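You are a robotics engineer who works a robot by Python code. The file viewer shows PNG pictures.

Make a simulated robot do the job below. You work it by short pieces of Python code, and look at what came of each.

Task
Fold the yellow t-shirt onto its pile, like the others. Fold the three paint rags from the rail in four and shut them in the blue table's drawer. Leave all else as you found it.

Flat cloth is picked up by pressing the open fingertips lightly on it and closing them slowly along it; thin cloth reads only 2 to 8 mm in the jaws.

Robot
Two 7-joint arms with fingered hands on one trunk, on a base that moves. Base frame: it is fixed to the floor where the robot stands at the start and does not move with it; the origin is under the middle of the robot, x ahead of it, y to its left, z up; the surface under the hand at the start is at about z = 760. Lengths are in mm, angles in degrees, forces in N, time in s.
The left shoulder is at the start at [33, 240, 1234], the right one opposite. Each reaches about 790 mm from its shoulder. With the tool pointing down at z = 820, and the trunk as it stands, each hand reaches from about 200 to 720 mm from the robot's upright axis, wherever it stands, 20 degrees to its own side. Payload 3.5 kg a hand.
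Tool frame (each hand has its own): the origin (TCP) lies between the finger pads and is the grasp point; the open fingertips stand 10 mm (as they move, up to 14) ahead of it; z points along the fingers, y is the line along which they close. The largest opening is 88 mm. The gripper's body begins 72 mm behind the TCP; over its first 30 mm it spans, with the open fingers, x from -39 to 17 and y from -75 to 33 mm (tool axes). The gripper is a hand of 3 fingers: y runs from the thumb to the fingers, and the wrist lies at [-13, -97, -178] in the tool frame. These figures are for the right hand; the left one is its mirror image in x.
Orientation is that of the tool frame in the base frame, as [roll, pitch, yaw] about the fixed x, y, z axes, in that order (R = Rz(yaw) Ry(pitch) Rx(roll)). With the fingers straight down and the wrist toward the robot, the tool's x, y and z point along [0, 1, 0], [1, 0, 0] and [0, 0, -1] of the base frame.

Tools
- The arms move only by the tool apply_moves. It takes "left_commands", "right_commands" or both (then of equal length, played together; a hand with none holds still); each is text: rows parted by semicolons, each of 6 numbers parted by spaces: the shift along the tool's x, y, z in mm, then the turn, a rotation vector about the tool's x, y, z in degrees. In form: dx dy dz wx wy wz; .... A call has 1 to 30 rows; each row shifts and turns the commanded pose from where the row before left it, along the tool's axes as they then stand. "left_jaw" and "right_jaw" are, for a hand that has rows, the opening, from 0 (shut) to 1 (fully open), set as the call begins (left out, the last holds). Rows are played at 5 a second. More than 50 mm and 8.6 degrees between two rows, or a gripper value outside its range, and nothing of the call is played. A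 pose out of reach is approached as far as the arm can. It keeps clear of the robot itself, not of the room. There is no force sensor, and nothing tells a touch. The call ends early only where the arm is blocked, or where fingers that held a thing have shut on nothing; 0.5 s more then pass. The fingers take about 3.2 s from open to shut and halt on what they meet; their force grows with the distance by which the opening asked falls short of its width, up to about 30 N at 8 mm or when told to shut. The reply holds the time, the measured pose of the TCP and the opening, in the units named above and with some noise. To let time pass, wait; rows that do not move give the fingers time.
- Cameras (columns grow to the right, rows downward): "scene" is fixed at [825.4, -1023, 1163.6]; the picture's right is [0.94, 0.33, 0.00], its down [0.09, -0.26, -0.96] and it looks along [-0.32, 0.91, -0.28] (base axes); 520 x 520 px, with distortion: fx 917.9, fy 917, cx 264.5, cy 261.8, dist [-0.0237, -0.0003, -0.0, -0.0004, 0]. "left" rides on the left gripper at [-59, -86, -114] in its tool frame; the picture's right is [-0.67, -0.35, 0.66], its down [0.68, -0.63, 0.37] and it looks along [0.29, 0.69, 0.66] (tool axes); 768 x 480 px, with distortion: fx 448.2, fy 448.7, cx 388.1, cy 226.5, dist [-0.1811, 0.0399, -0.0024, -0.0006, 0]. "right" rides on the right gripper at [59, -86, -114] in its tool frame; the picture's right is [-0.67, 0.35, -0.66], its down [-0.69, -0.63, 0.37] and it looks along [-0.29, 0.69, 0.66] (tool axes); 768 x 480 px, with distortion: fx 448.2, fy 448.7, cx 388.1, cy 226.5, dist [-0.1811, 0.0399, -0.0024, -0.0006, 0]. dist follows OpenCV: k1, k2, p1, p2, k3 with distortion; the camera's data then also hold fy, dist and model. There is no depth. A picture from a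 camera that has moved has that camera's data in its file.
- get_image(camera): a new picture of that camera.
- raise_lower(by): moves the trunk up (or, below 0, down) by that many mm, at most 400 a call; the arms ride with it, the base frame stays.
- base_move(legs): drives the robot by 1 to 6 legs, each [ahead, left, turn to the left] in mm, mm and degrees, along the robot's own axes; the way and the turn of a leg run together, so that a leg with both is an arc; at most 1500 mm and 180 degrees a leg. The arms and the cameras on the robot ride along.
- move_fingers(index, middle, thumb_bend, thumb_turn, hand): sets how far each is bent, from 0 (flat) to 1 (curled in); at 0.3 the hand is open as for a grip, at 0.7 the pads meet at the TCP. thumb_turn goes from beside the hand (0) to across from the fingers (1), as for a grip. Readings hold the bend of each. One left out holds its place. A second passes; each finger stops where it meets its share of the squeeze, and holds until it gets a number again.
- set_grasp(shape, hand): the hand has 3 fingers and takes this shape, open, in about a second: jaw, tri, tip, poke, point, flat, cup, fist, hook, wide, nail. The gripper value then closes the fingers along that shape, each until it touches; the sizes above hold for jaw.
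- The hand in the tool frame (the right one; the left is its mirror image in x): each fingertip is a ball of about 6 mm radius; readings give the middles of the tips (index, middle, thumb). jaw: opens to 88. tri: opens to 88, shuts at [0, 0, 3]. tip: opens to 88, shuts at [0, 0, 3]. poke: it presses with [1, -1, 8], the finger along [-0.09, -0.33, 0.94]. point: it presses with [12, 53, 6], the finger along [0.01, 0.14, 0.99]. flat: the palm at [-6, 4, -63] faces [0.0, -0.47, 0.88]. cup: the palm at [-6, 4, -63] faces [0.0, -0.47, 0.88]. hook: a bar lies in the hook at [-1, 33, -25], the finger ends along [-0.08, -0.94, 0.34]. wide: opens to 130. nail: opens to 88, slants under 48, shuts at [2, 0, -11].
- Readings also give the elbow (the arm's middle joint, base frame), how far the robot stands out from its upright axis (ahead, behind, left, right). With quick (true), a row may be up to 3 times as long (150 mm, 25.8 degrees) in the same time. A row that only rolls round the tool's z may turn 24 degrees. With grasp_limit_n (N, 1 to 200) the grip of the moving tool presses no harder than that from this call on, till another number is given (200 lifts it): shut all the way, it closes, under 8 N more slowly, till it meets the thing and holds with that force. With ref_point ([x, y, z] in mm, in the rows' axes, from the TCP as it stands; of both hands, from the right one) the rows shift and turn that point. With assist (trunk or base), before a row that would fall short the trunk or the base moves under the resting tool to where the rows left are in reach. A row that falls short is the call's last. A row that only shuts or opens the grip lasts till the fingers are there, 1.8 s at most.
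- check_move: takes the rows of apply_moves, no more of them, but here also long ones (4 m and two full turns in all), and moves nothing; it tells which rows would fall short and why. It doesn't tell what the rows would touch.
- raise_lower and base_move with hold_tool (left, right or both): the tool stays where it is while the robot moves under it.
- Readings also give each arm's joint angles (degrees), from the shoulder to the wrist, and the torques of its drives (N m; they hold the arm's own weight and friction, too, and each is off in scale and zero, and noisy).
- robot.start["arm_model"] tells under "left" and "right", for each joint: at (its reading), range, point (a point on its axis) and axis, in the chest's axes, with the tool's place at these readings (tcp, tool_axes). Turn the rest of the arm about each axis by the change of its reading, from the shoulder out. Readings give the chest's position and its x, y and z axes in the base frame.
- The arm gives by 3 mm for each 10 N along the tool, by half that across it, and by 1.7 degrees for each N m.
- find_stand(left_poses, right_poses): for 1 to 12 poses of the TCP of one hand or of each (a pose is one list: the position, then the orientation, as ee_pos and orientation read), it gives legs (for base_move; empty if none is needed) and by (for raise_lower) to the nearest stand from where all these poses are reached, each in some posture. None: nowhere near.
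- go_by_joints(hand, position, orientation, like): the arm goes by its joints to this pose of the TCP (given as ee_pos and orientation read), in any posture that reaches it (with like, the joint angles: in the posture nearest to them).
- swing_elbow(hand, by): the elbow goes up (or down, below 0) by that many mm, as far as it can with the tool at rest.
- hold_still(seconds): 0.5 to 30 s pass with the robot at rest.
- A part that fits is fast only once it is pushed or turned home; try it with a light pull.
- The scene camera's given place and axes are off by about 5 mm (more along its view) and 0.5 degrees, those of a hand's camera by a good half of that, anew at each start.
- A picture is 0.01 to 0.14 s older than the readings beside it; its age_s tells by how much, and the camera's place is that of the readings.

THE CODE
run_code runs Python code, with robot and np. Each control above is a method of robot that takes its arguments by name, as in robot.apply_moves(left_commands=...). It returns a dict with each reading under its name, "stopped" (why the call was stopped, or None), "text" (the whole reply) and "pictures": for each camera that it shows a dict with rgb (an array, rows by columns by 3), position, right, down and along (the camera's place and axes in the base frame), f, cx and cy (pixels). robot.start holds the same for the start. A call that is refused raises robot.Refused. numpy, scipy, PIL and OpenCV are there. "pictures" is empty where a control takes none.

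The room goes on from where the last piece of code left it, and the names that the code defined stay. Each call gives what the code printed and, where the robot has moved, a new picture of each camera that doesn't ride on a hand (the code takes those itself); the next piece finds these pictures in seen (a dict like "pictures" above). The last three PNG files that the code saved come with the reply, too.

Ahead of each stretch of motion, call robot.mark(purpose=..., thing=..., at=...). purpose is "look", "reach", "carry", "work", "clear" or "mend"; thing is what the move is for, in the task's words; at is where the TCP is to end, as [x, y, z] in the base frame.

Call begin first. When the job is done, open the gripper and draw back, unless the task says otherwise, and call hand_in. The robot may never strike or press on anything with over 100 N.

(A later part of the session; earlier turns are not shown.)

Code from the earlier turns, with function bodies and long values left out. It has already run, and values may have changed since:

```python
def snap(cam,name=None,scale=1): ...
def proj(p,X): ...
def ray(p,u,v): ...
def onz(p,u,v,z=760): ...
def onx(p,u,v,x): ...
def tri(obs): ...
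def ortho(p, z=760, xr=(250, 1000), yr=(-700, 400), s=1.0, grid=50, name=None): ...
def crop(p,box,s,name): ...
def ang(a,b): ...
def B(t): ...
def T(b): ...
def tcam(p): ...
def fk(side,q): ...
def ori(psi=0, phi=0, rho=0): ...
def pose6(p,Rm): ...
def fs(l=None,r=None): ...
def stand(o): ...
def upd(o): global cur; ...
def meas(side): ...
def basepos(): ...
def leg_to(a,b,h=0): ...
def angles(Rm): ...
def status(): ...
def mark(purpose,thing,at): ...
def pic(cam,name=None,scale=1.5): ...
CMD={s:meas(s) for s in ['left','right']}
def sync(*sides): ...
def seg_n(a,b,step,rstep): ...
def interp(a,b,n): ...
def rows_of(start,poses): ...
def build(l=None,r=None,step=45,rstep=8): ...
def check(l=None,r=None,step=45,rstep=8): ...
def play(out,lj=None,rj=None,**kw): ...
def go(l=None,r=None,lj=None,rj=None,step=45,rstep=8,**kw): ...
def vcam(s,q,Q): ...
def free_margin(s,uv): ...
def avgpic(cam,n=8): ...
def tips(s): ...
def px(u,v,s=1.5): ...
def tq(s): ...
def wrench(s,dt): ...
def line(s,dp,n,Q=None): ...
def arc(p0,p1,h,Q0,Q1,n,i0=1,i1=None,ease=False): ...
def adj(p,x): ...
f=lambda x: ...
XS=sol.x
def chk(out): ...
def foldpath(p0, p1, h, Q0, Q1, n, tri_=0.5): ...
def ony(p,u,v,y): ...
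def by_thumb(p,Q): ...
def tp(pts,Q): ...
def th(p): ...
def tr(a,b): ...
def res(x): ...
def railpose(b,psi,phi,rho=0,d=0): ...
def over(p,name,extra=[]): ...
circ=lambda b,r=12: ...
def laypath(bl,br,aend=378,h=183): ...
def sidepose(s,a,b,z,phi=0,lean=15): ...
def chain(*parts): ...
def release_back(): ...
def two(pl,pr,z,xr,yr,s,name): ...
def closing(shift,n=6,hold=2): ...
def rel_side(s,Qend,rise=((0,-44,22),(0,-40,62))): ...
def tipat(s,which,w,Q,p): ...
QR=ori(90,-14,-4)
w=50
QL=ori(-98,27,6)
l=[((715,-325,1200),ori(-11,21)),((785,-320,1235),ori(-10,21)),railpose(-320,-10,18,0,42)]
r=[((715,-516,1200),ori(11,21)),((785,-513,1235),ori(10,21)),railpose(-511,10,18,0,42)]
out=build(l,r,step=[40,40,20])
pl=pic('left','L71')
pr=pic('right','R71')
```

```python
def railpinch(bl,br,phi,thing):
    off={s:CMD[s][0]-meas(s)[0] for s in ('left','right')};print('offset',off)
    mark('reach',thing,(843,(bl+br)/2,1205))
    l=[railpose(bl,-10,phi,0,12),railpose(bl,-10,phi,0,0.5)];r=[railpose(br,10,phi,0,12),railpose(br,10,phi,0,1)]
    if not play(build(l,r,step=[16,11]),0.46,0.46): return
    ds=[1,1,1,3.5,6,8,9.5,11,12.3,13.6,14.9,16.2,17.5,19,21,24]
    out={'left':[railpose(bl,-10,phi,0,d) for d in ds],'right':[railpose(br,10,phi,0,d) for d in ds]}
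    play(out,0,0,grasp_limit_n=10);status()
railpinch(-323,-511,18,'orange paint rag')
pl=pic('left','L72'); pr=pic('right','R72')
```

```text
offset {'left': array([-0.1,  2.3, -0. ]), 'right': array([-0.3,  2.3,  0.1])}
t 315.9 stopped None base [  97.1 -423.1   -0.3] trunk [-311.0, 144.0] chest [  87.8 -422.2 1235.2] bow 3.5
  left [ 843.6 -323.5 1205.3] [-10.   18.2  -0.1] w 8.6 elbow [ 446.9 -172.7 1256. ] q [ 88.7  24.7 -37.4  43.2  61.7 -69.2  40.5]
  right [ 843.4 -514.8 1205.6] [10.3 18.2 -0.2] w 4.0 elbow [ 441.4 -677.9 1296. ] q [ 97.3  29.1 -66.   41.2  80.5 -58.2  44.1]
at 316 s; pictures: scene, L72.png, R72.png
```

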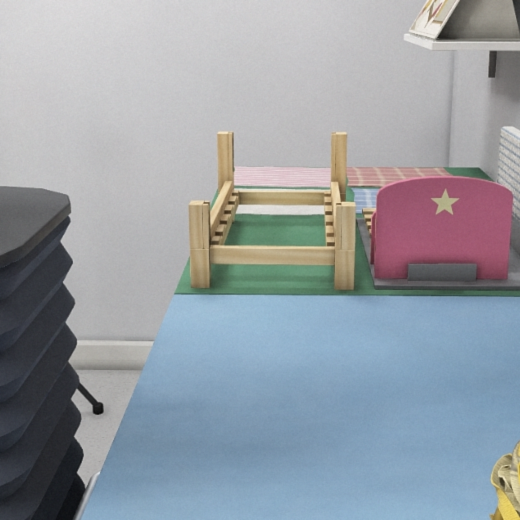

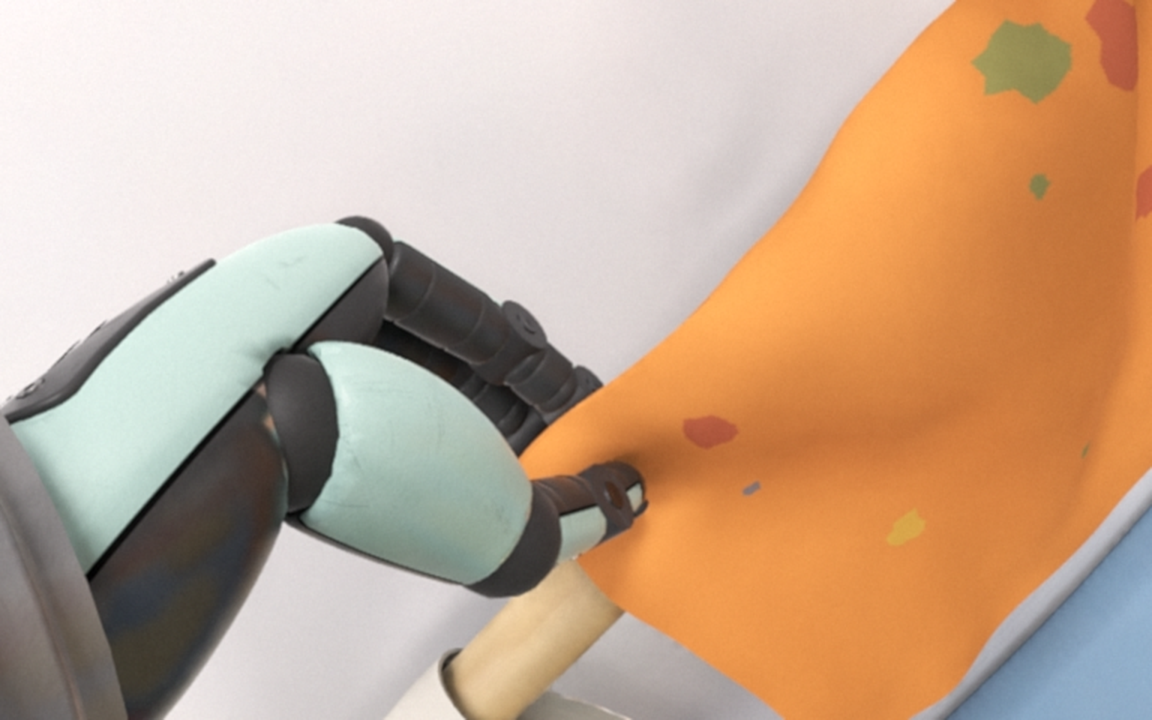

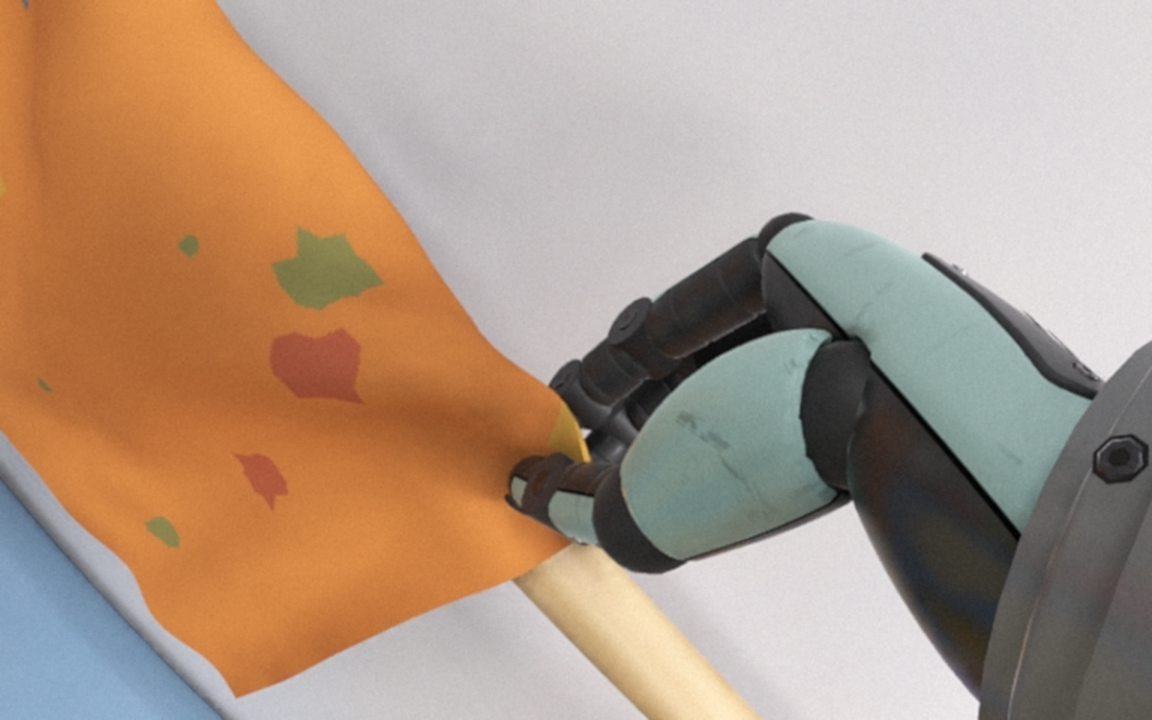

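```python
def takeoff(bl,br,thing,at):
    mark('carry',thing,at)
    W=[((825,1250),21),((785,1315),27),((735,1345),33),((680,1330),35),((620,1230),30),((570,1050),20)]
    l=[((a,bl,z),ori(-10,f)) for (a,z),f in W];r=[((a,br,z),ori(10,f)) for (a,z),f in W]
    out=build(l,r,step=[17,26,22,22,39,40])
    if chk(out): play(out,0,0,grasp_limit_n=200)
takeoff(-322,-512,'orange paint rag',(515,-470,1050));status()
upd(robot.base_move(legs=[leg_to(42,-475,0)]));sync();status()
ps=adj(pic('scene','S73'),XS);pl=pic('left','L73'); pr=pic('right','R73')
```

```text
20 every row is in reach
t 321.3 stopped None base [  97.1 -423.1   -0.3] trunk [-311.0, 144.0] chest [  86.  -422.4 1235.2] bow 3.4
  left [ 570.6 -324.7 1050.4] [-10.1  20.1   0.1] w 0.0 elbow [ 354.9  -17.3 1109. ] q [  49.7   45.9  -48.3  129.4   49.2 -102.8   97.5]
  right [ 570.2 -514.2 1050.8] [ 9.9 19.9  0. ] w 0.3 elbow [ 389.1 -832.4 1246. ] q [ 79.9  56.5 -82.  129.4  49.9 -89.9 120.4]
t 323.5 stopped None base [  40.5 -475.5   -0.3] trunk [-311.0, 144.0] chest [  29.  -475.  1235.2] bow 3.3
  left [ 513.7 -374.5 1050.8] [-9.8 20.2  0.2] w 0.0 elbow [ 298.   -65.6 1109. ] q [  49.6   46.   -48.3  129.4   49.  -102.6   97.4]
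  right [ 514.4 -564.4 1050.8] [10.1 20.   0.1] w 0.3 elbow [ 336.9 -882.1 1245.1] q [ 79.8  56.4 -82.  129.2  49.7 -89.7 120.3]
at 327 s; pictures: scene, S73.png, L73.png, R73.png
```

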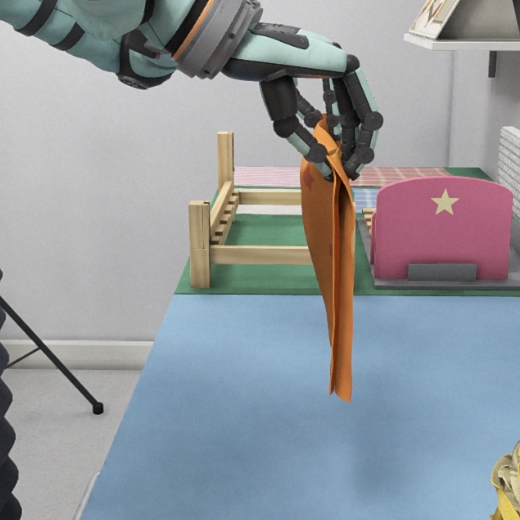

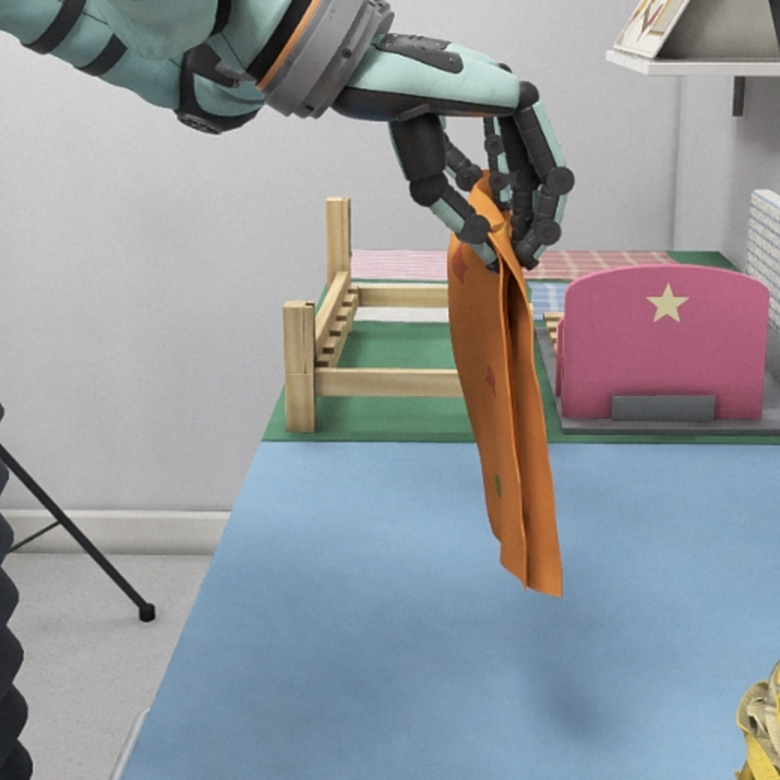

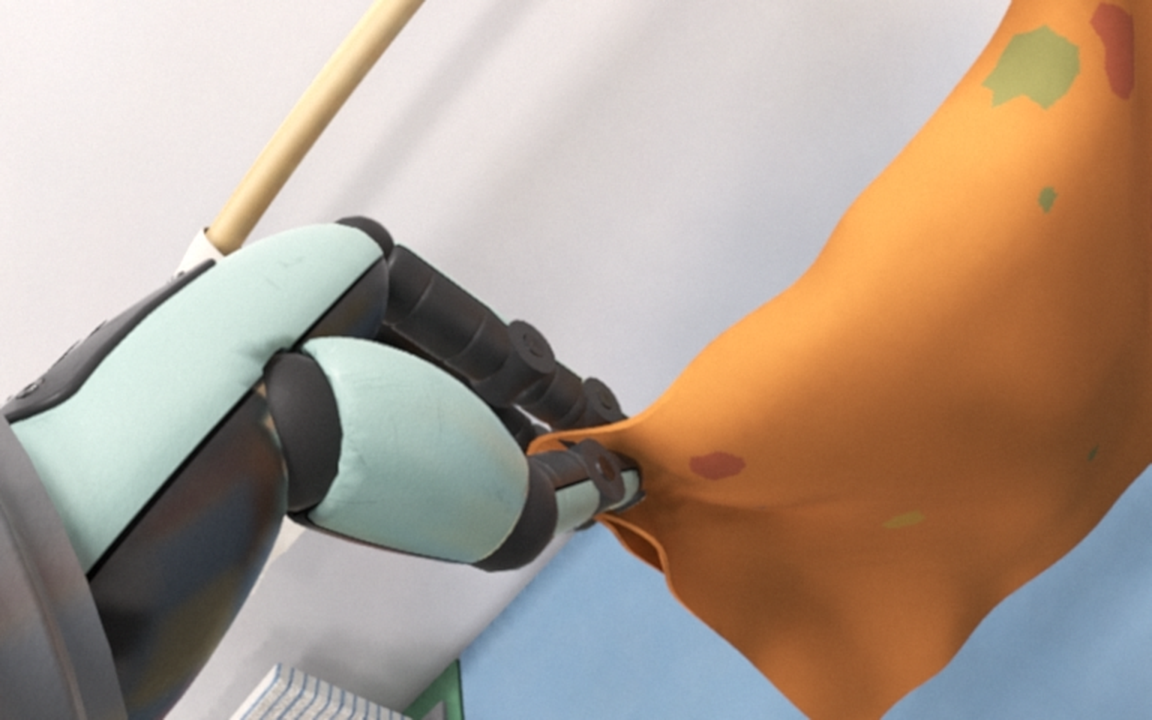

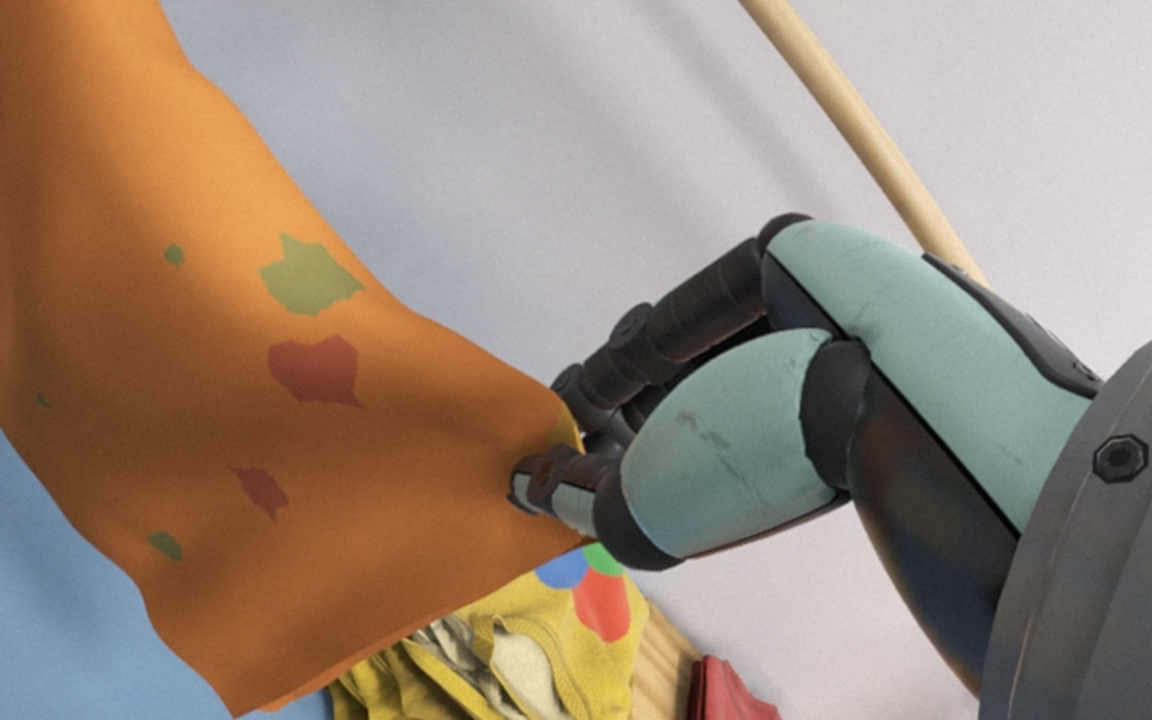

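```python
ps=adj(pic('scene'),XS);S=ps
print('front',ony(P_:=adj(tcam(seen['scene']),XS),331,394,-585),'back',ony(P_,351,402,-585),'top',ony(P_,335,150,-585))
def laypath(bl,br,aend=380,h=178,hs=172):
    z0=761+h;z1=761+hs
    W=[((aend+225,z0+32),24),((aend+252,z0+6),24),((aend+228,z1-8),25),((aend+180,z1-22),27),((aend+150,z1-44),29),((aend+85,z1-100),34),((aend+26,799),39),((aend,786),40)]
    l=[((a,bl,z),ori(-10,f)) for (a,z),f in W];r=[((a,br,z),ori(10,f)) for (a,z),f in W]
    return build(l,r,step=[34,19,15,17,19,22,22,15])
out=laypath(-362,-552);print(chk(out))
```

```text
front [ 513.8 -585.   884.6] back [ 528.7 -585.   878.3] top [ 513.7 -585.  1066.2]
24 every row is in reach
True
at 332 s; pictures: scene
```

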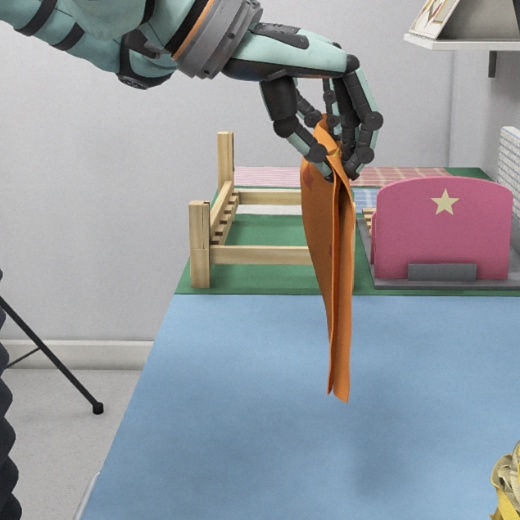

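```python
mark('carry','orange paint rag',(380,-457,786))
out=laypath(-362,-552,380,175,166);play(out);status()
mark('reach','orange paint rag',(445,-345,835))
def to_side(bl,br,be):
    return chain(release_back(),([((350,bl+22,835),ori(-28,26,2)),((370,bl+35,860),ori(-60,9,5)),sidepose('left',382,be-4,835,0,6)],
                          [((385,br+20,840),ori(28,26,-3)),((470,br+110,865),ori(60,9,-8)),sidepose('right',505,be-14,835,0,12)],45,8))
out=to_side(-362,-552,-339);print(chk(out))
play(out,0.34,0.34);status()
pl=pic('left','L74'); pr=pic('right','R74');ps=adj(pic('scene'),XS);P74=(ps,pl,pr)
two(pl,pr,764,(320,620),(-620,-290),2.0,'O74')
```

```text
t 337.7 stopped None base [  40.8 -475.2   -0.3] trunk [-311.0, 144.0] chest [  29.1 -472.8 1234.7] bow 3.3
  left [ 380.6 -360.7  785.6] [-10.1  40.    0.1] w 0.0 elbow [ 96.7 -73.  978. ] q [  6.   37.1 -68.9 105.3 -52.1 -67.  122. ]
  right [ 380.5 -550.7  785.1] [10.1 40.1 -0.3] w 0.3 elbow [ 216.3 -845.6 1001. ] q [ 31.3  34.  -98.5 103.  -25.4 -99.  143.3]
17 every row is in reach
True
t 342.8 stopped None base [  40.9 -475.1   -0.3] trunk [-311.0, 144.0] chest [  31.7 -471.5 1236.2] bow 3.4
  left [ 382.7 -341.9  834.4] [-90.   -0.    5.9] w 30.4 elbow [ 342.1  -72.  1241. ] q [  83.8   53.5 -125.   113.5   15.3   -5.4   46.1]
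  right [ 505.1 -351.4  833.7] [ 90.   -0.2 -12.1] w 30.0 elbow [ 376.6 -616.9 1223. ] q [  95.9    4.  -128.9   65.4   10.3    6.1   80.6]
at 343 s; pictures: scene, L74.png, R74.png, O74.png
```

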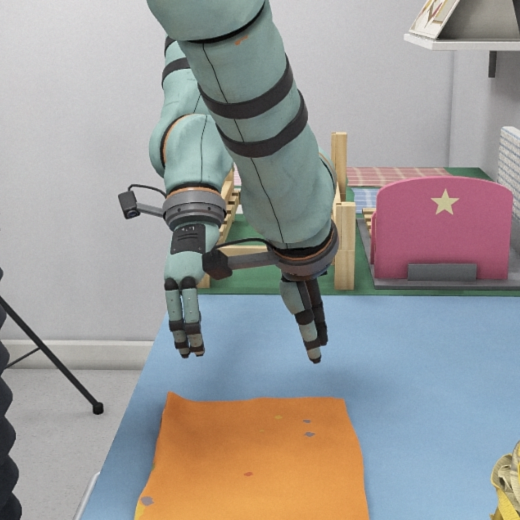

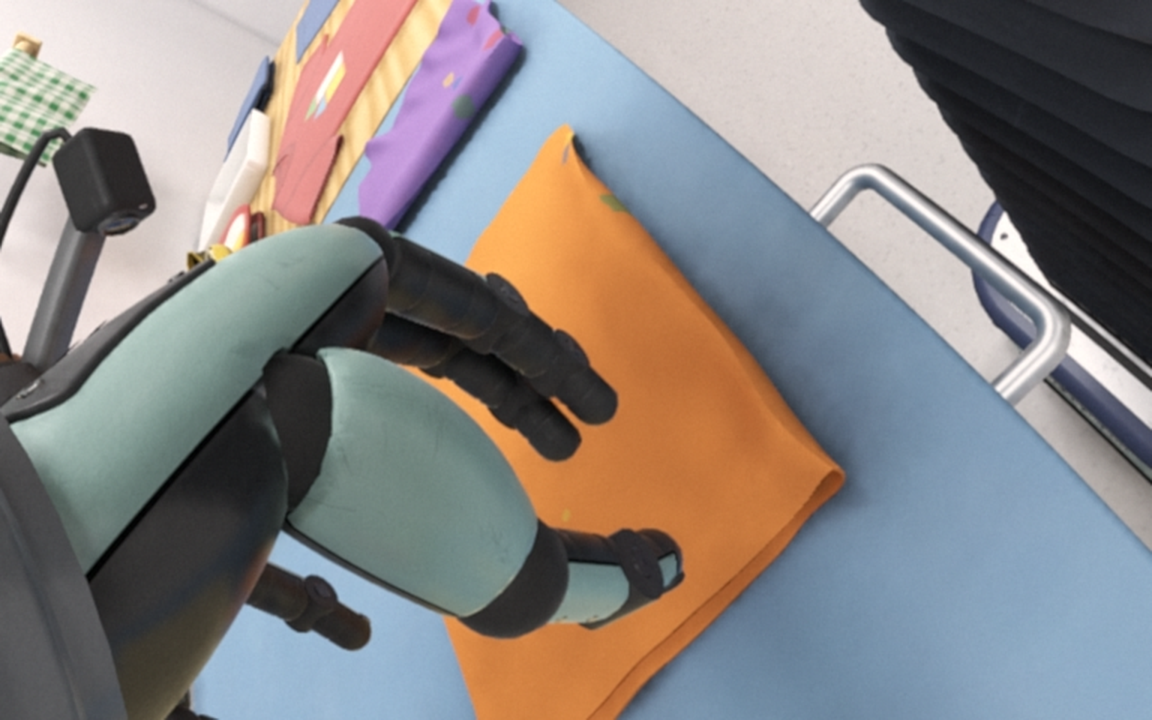

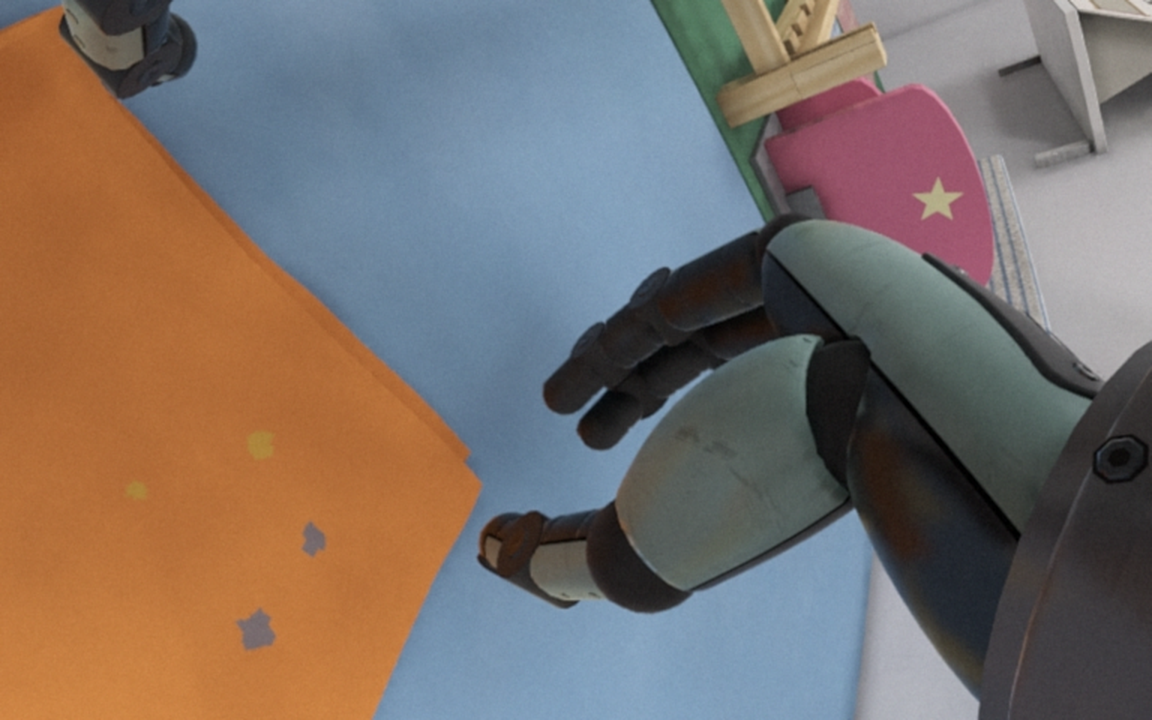

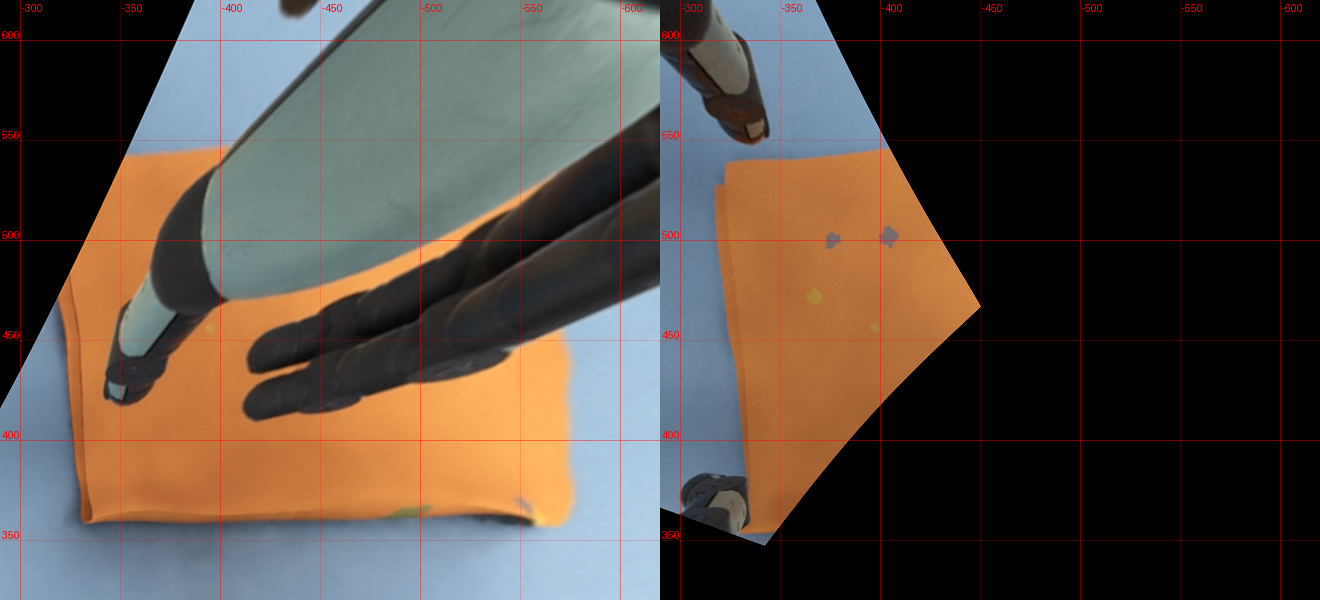

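```python
ortho(ps,z=764,xr=(320,620),yr=(-620,-290),s=2.0,name='O74s')
print(tri([(ps,167,392),(pl,*px(845,476))]),tri([(ps,344,399),(pr,*px(483,485))]))
print('right edge',[onz(pl,*px(*q),765).round() for q in ((520,188),(470,255))],'corner',onz(pl,*px(566,124),772))
for q in ((568,124),(520,188)): print(q)
print('handle',[onz(pl,*px(*q),z).round() for z in (683,) for q in ((868,173),(1055,325),(820,215),(1005,393))])
```

```text
(array([ 355.3, -329. ,  771. ]), [1.8276319231777987, 1.8276319231780147]) (array([ 539.7, -321.7,  761.8]), [0.7967506534706764, 0.7967506534707351])
right edge [array([ 399., -567.,  765.]), array([ 448., -569.,  765.])] corner [ 355.3 -555.2  772. ]
(568, 124)
(520, 188)
handle [array([ 282., -464.,  683.]), array([ 283., -351.,  683.]), array([ 311., -469.,  683.]), array([ 313., -346.,  683.])]
at 343 s; pictures: O74s.png
```

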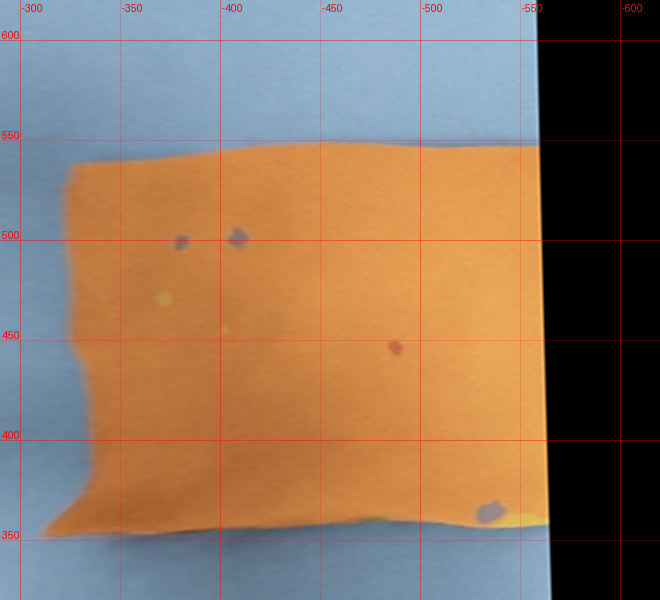

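```python
def sidefold(thing,aL,eL_,aR,eR_,endL,endR,jaw=0.34):
    y=jaw*88/2+6.3
    mark('reach',thing,((aL+aR)/2,(eL_+eR_)/2-y-6,769))
    l=[sidepose('left',aL,eL_+5-y,786,2,4),sidepose('left',aL,eL_+5-y,768.5,2,4)]
    r=[sidepose('right',aR,eR_+5-y,786,0,9),sidepose('right',aR,eR_+5-y,769,0,8)]
    o1=build(l,r,step=[25,9]);c0=dict(CMD)
    for s in o1: CMD[s]=o1[s][-1]
    o2=closing({'left':(0,-11,-0.3),'right':(0,-11,-0.3)},4,3)
    for s in o1: CMD[s]=o2[s][-1]
    h=0.78*abs(endL[1]-CMD['left'][0][1])/2
    o3={'left':foldpath(CMD['left'][0],endL,h,CMD['left'][1],ori(-90,-6,5),13),'right':foldpath(CMD['right'][0],endR,h,CMD['right'][1],ori(90,8,-7),13)}
    CMD.update(c0)
    if not chk({s:o1[s]+o2[s]+o3[s] for s in o1}): return
    play(o1,jaw,jaw);print(tips('left'),tips('right'))
    play(o2,0,0);status()
    mark('work',thing,(np.array(endL)+np.array(endR))/2)
    play(o3);status()
sidefold('orange paint rag',378,-330,507,-318.5,(381,-527,786),(513,-526,784))
pl=pic('left','L75'); pr=pic('right','R75');ps=adj(pic('scene','S75'),XS);P75=(ps,pl,pr)
```

```text
25 every row is in reach
[[ 373.2 -367.1  768.5]
 [ 387.  -366.5  769.1]
 [ 379.4 -323.6  768.9]] [[ 502.4 -312.   766.8]
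 [ 516.8 -312.   769.4]
 [ 508.8 -355.4  768.9]]
t 346.1 stopped None base [  40.8 -475.2   -0.3] trunk [-311.0, 144.0] chest [  28.9 -471.3 1235.2] bow 3.3
  left [ 379.6 -355.8  771.1] [-90.    1.9   4.1] w 0.3 elbow [ 340.8  -86.2 1177. ] q [  72.4   47.  -120.2  101.2   12.4   -0.8   43.3]
  right [ 507.1 -342.9  771.6] [90.1 -0.  -8. ] w 0.0 elbow [ 350.1 -604.5 1138. ] q [  80.7   -3.4 -125.5   40.9  -14.2   21.3   89.7]
t 349.4 stopped None base [  40.8 -475.2   -0.3] trunk [-311.0, 144.0] chest [  32.2 -473.9 1234.9] bow 3.4
  left [ 382.6 -528.3  786.1] [-90.3  -5.9   5. ] w 0.0 elbow [ 385.3 -272.9 1202. ] q [  89.2   13.6 -124.9   91.5   33.6  -15.4   60.3]
  right [ 511.7 -526.8  782.6] [89.9  7.8 -6.7] w 0.0 elbow [ 361.2 -797.5 1149. ] q [  71.3   33.9 -108.6   70.7  -19.5   22.1   67.3]
at 349 s; pictures: scene, L75.png, R75.png, S75.png
```

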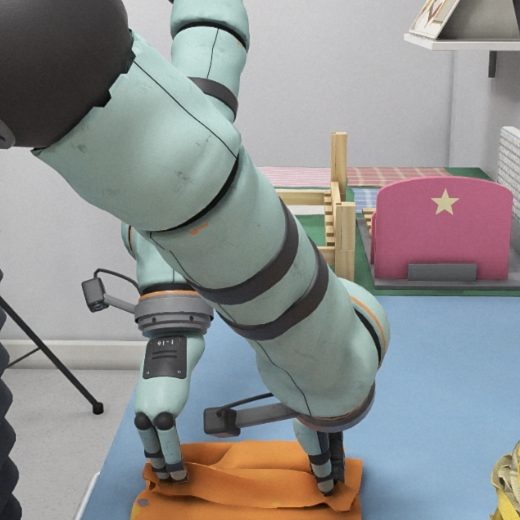

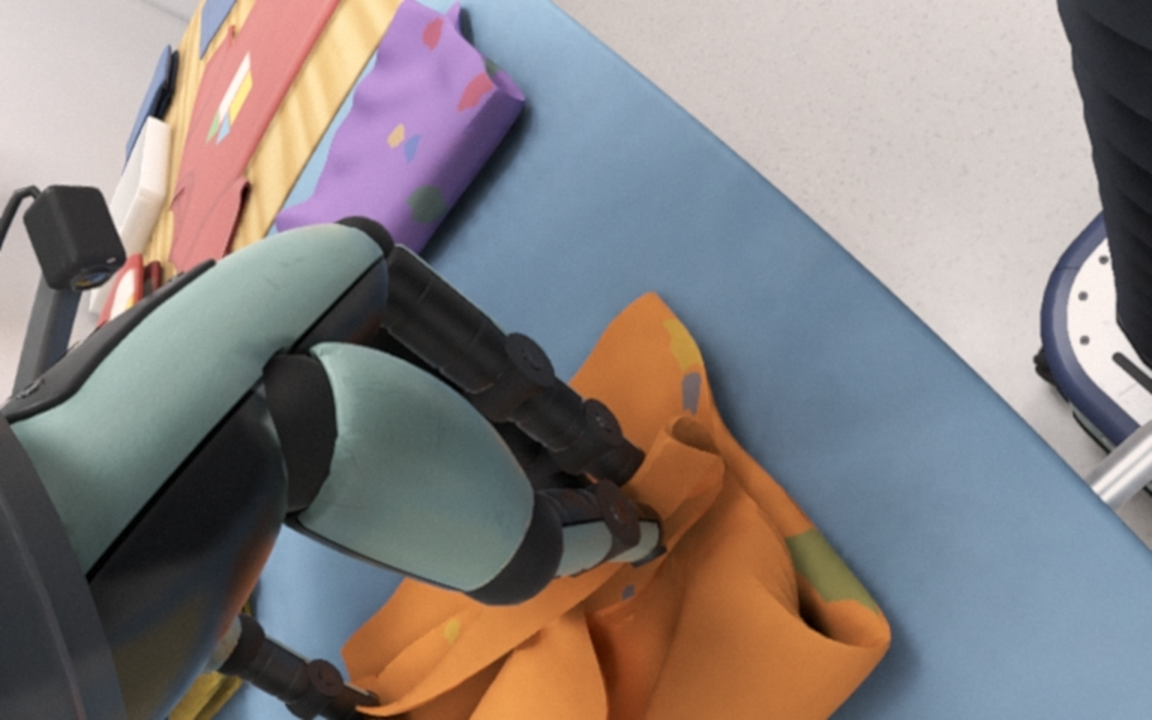

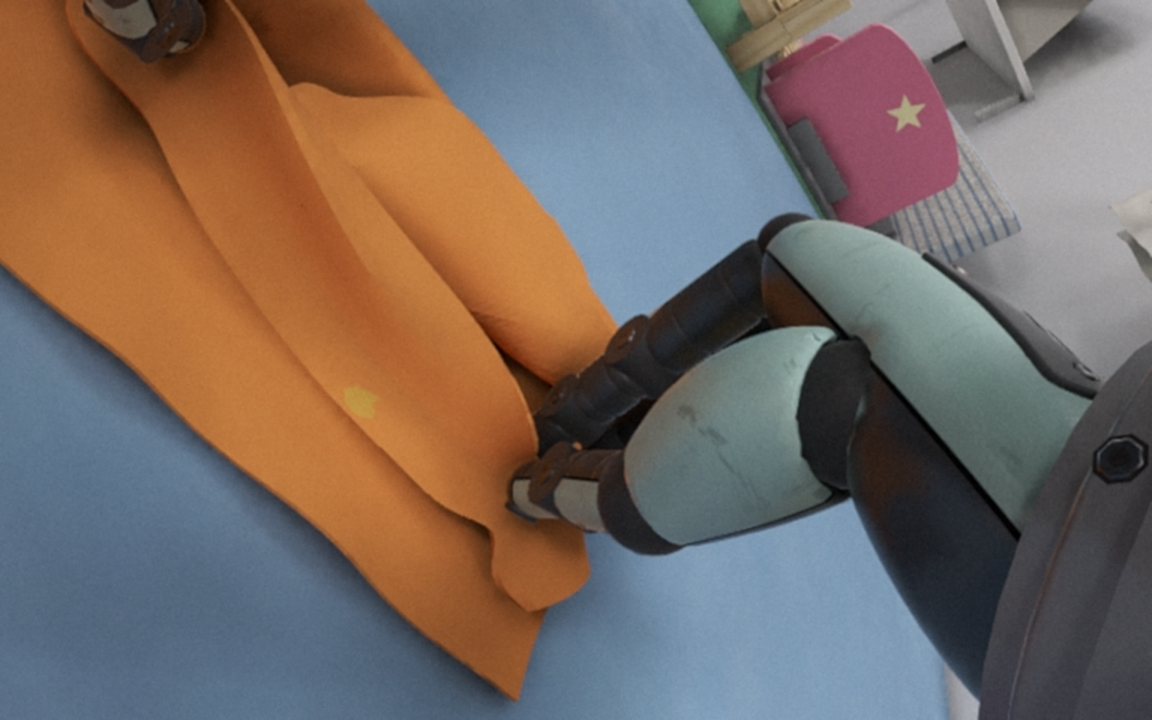

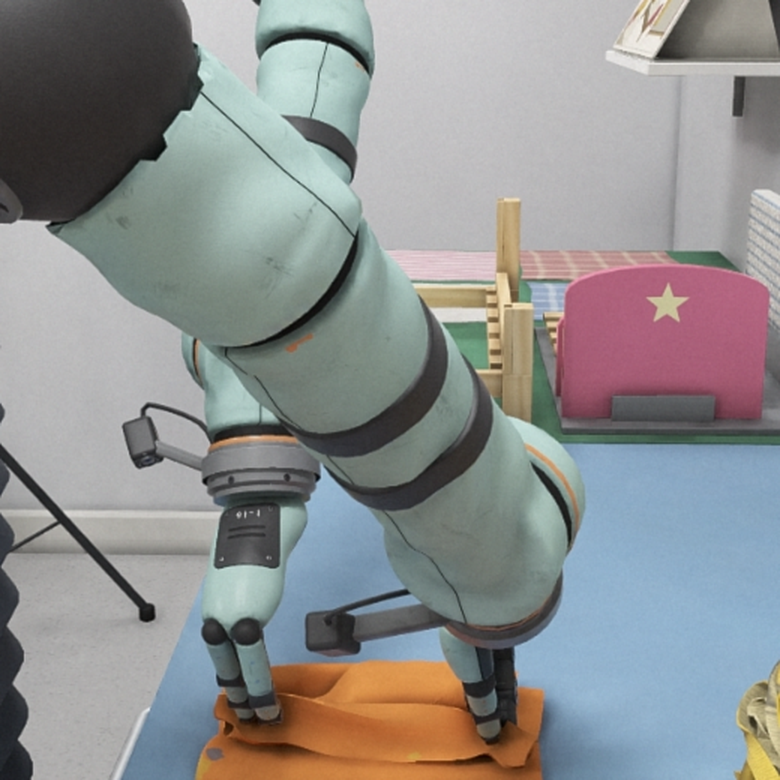

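```python
crop(ps,(115,420,385,520),4,'c1');crop(pr,(140,0,460,330),3,'c2');crop(pl,(220,260,620,480),3,'c3')
print(tips('left'),tips('right'))
```

```text
[[ 377.2 -526.7  784. ]
 [ 391.2 -525.9  784. ]
 [ 384.1 -514.2  784.8]] [[ 507.2 -522.3  778.5]
 [ 522.7 -525.1  778.4]
 [ 511.9 -533.5  778.6]]
at 349 s; pictures: c1.png, c2.png, c3.png
```

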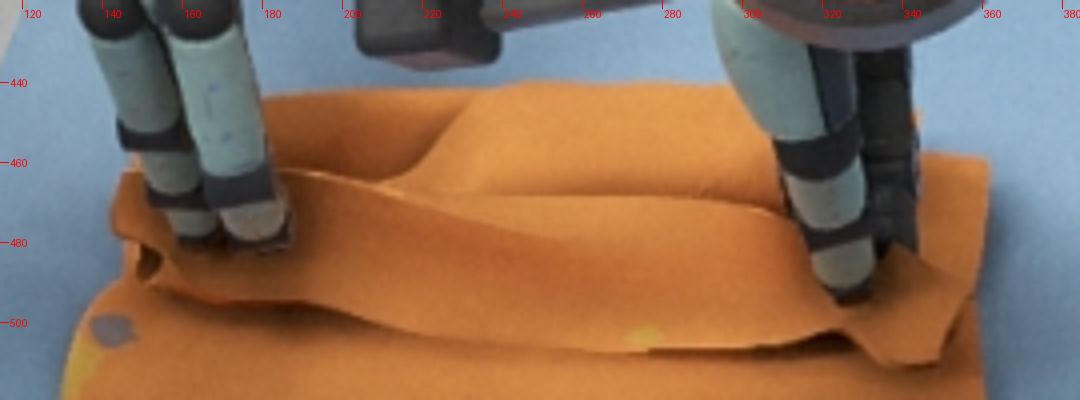

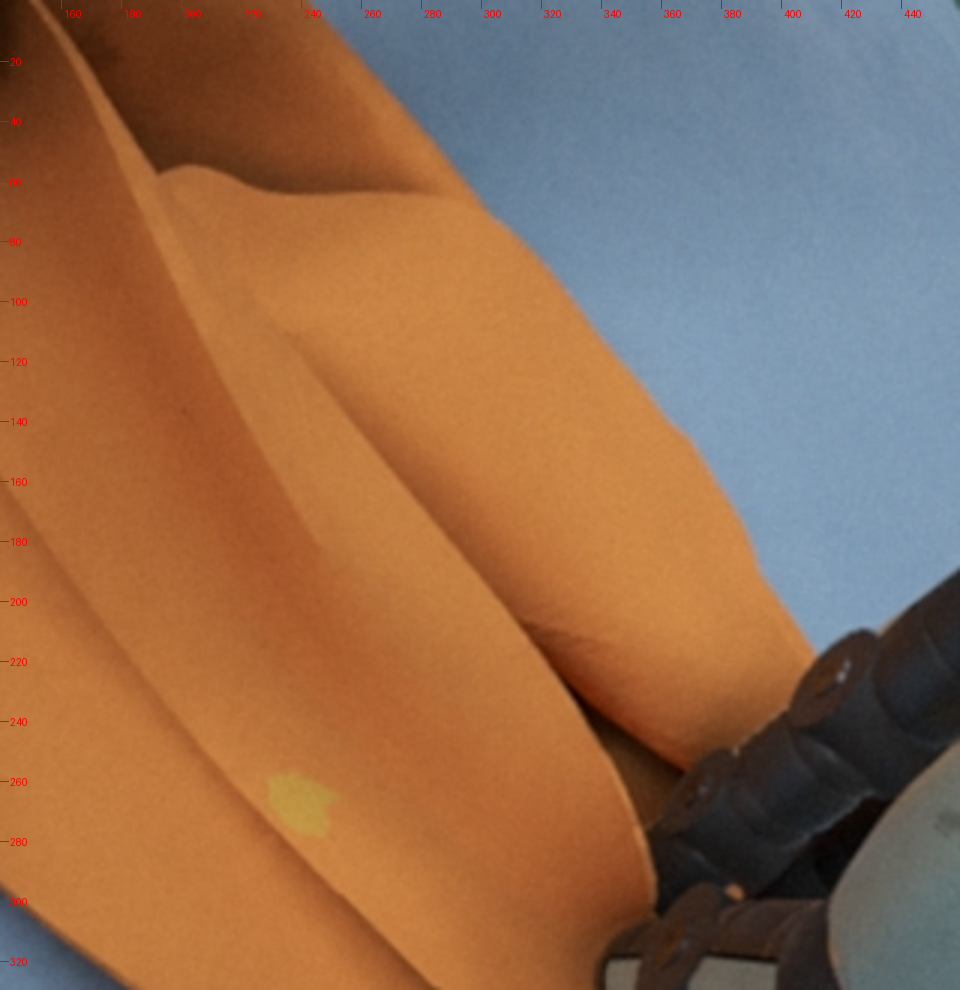

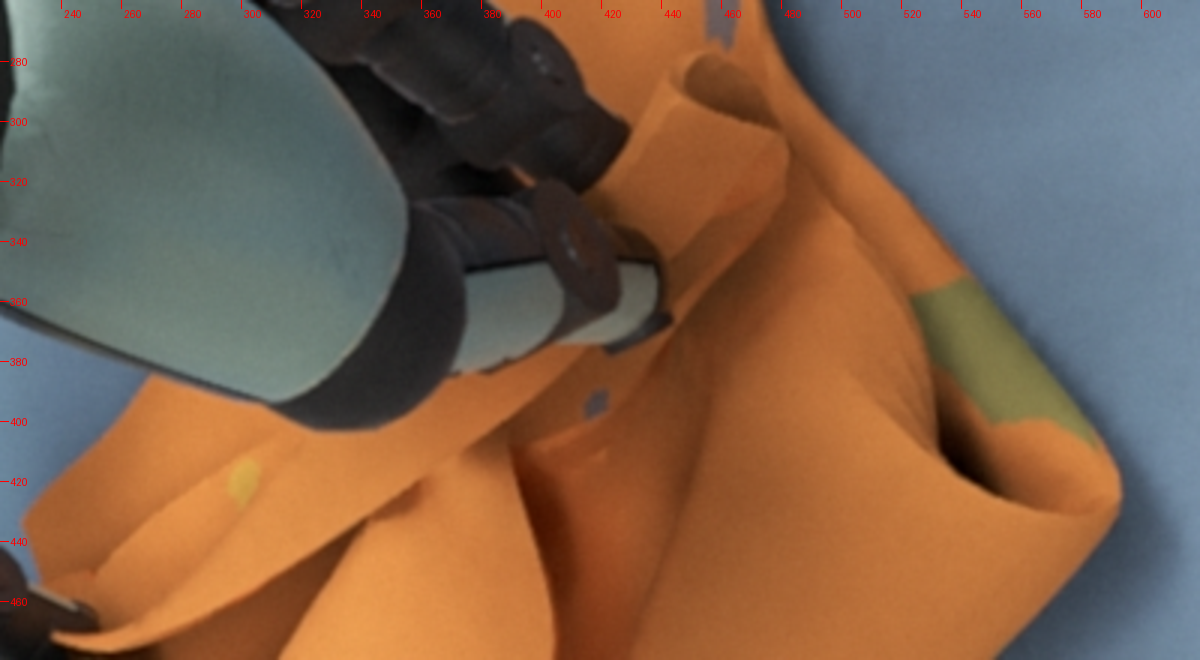

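```python
def rel_stroke(zl=779,zr=775,w=40):
    QL=ori(-90,20,5);QR=ori(90,-12,-5)
    (pL,Q1),(pR,Q2)=CMD['left'],CMD['right']
    a={'left':interp(CMD['left'],(pL+[0,-3,3],QL),4),'right':interp(CMD['right'],(pR+[0,-3,1],QR),4)}
    l=[tipat('left','thumb',w,QL,p) for p in ((pL[0],pL[1]+14,zl+1),(pL[0],pL[1]-48,zl),(pL[0],pL[1]-58,zl+22))]
    r=[tipat('right','fingers',w,QR,p) for p in ((pR[0],pR[1]+14,zr+1),(pR[0],pR[1]-48,zr),(pR[0],pR[1]-58,zr+22))]
    return chain(a,(l,r,[12,13,25],8))
mark('clear','orange paint rag',(445,-490,850))
out=chain(rel_stroke(),([sidepose('left',385,-560,840,8,6),sidepose('left',400,-440,850,-8,10)],[sidepose('right',510,-570,835,-10,7),sidepose('right',520,-500,850,-10,10)],40,8))
print(chk(out));play(out,0.46,0.46);status()
pl=pic('left','L76'); pr=pic('right','R76');ps=adj(pic('scene'),XS);P76=(ps,pl,pr);crop(ps,(115,400,385,520),4,'c1')
```

```text
17 every row is in reach
True
t 353.2 stopped None base [  40.8 -475.2   -0.3] trunk [-311.0, 144.0] chest [  31.9 -471.8 1236.3] bow 3.4
  left [ 400.8 -438.9  849.8] [-89.9  -7.5  10.2] w 40.9 elbow [ 387.4 -188.7 1265. ] q [  95.3   32.4 -125.6  110.5   29.4  -21.2   58.6]
  right [ 520.5 -498.9  848.3] [ 90.1 -10.4  -9.6] w 40.3 elbow [ 390.4 -693.5 1274. ] q [ 100.8   20.7 -135.    80.6  -11.5   10.5   93.8]
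at 353 s; pictures: scene, L76.png, R76.png, c1.png
```

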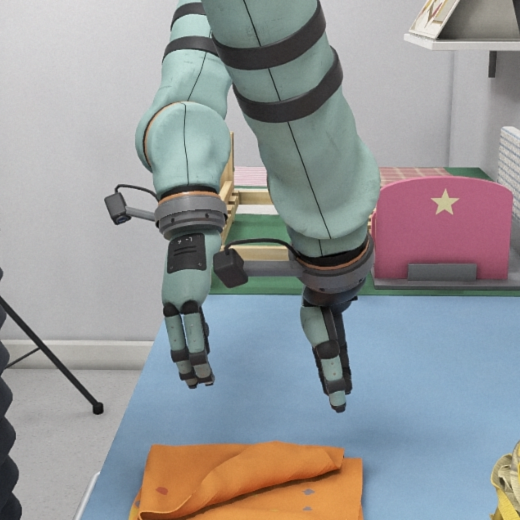

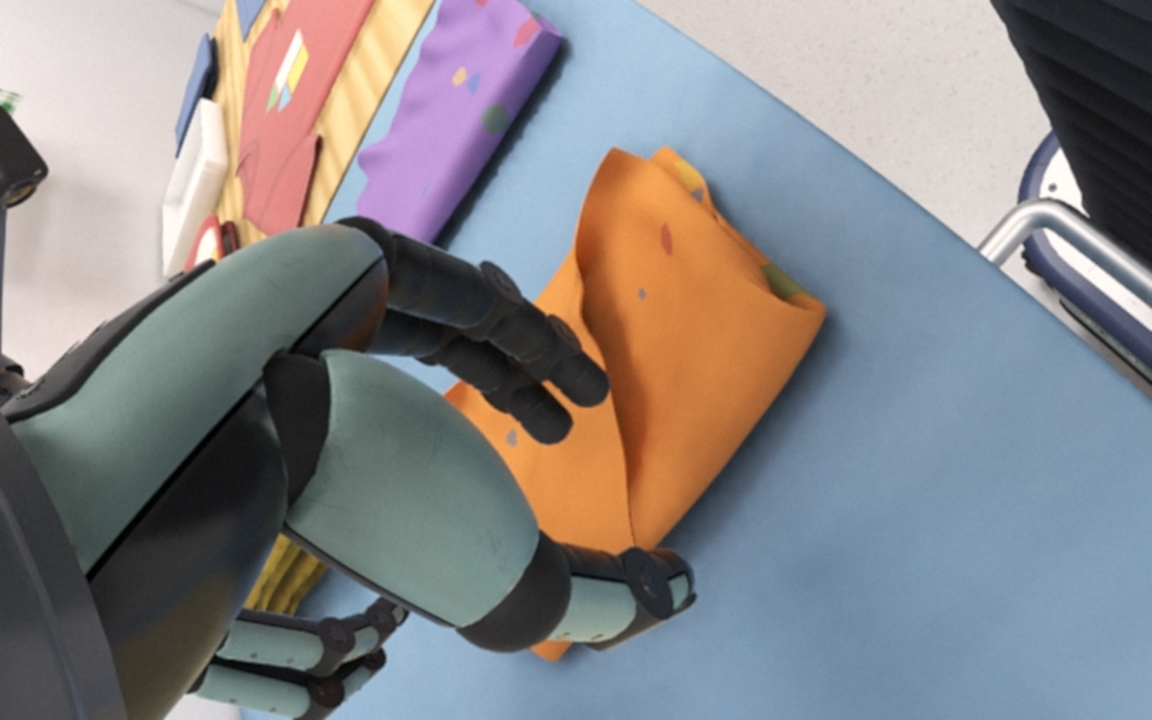

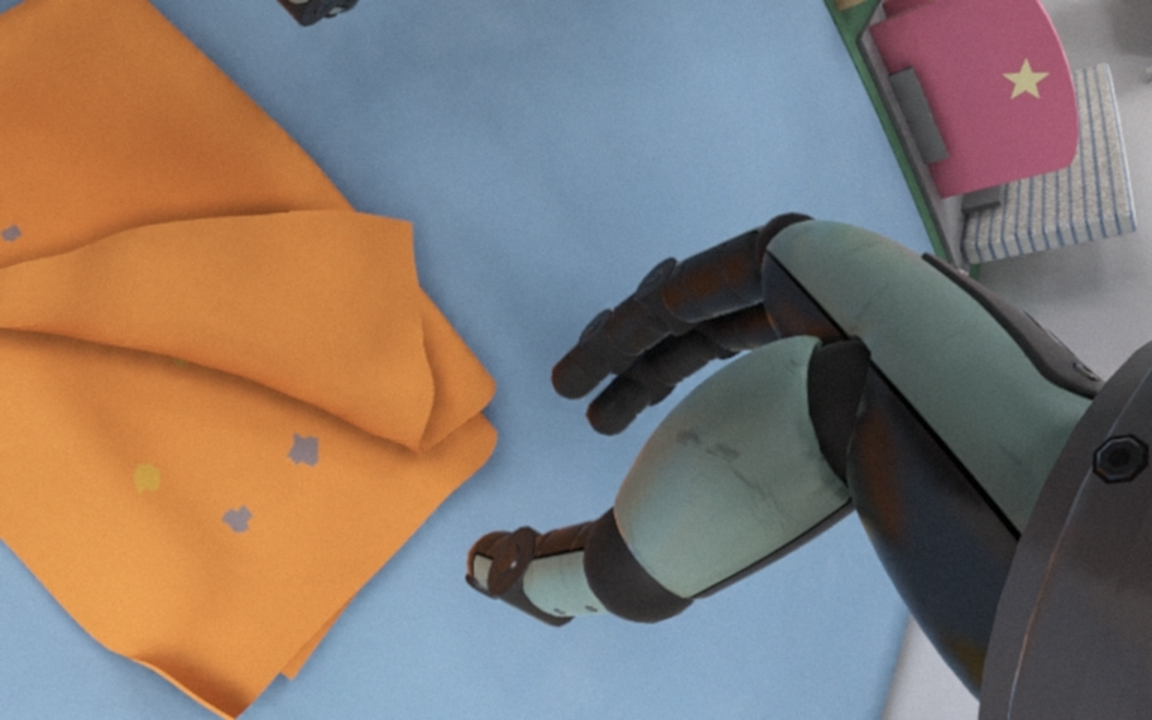

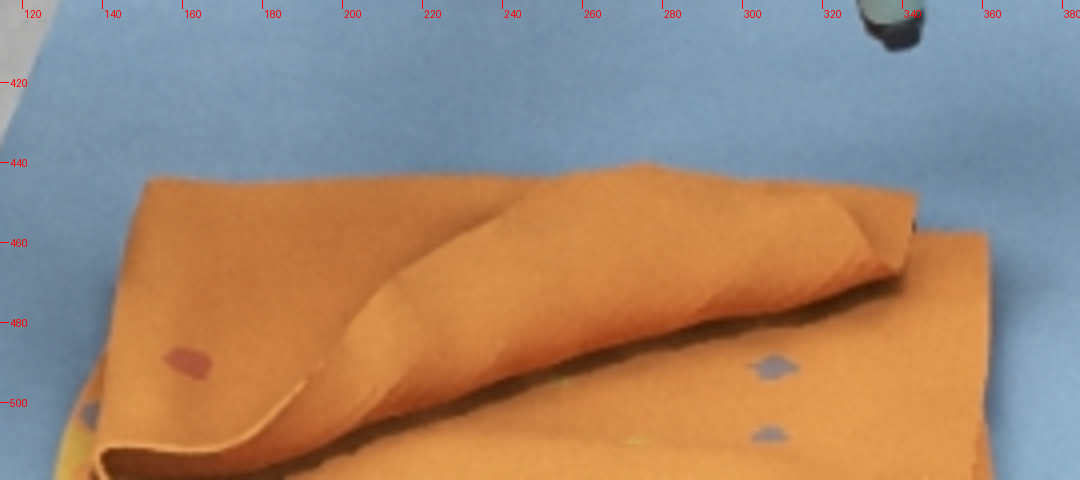

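```python
print('tip',tri([(pr,*px(412,222)),(ps,275,440)]))
print('spine far',tri([(pr,*px(495,383)),(ps,343,449)]),'crease far',tri([(pr,*px(420,449)),(ps,339,467)]),'far edge bend',tri([(pr,*px(433,385)),(ps,322,448.5)]))
print('grey spot',tri([(pr,*px(10,233)),(pl,*px(642,294))]),'spine near',tri([(pl,*px(826,312)),(ps,151,444)]))
print('inner spots',tri([(pr,*px(304,450)),(ps,307.5,491)]))
# flap edge: intersect left-camera rays with right-camera edge curve
edgeR=np.array([px(*q) for q in ((0,266),(60,251),(150,227),(230,216),(300,211),(355,212),(412,222))])
eR=np.concatenate([np.linspace(edgeR[i],edgeR[i+1],40) for i in range(6)])
for q in ((583,300),(598,345),(611,395),(626,470),(632,545)):
    best=min((tri([(pl,*px(*q)),(pr,*e)]) for e in eR),key=lambda x:x[1][0]);print(q,best[0].round(),round(best[1][0],1))
two(pl,pr,775,(320,600),(-620,-390),2.4,'O76')
```

```text
tip (array([ 470.1, -438.6,  772.4]), [1.0415037782487504, 1.0415037782487788])
spine far (array([ 531.8, -453. ,  771.4]), [0.4593757669891119, 0.4593757669889046]) crease far (array([ 525.6, -490.6,  772.9]), [0.47663222972161073, 0.47663222972161307]) far edge bend (array([ 511. , -477.1,  783.7]), [0.4655070094146187, 0.46550700941466955])
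grey spot (array([ 402.4, -531.9,  763.9]), [0.18381780133148548, 0.18381780133145864]) spine near (array([ 355.6, -459.2,  777. ]), [1.0539064053121399, 1.0539064053122464])
inner spots (array([ 499. , -514.8,  763.5]), [0.6194251224885892, 0.6194251224883963])
(583, 300) [ 414. -536.  786.] 0.1
(598, 345) [ 421. -517.  784.] 0.0
(611, 395) [ 430. -499.  782.] 0.1
(626, 470) [ 443. -475.  780.] 0.0
(632, 545) [ 459. -454.  779.] 0.0
at 353 s; pictures: O76.png
```

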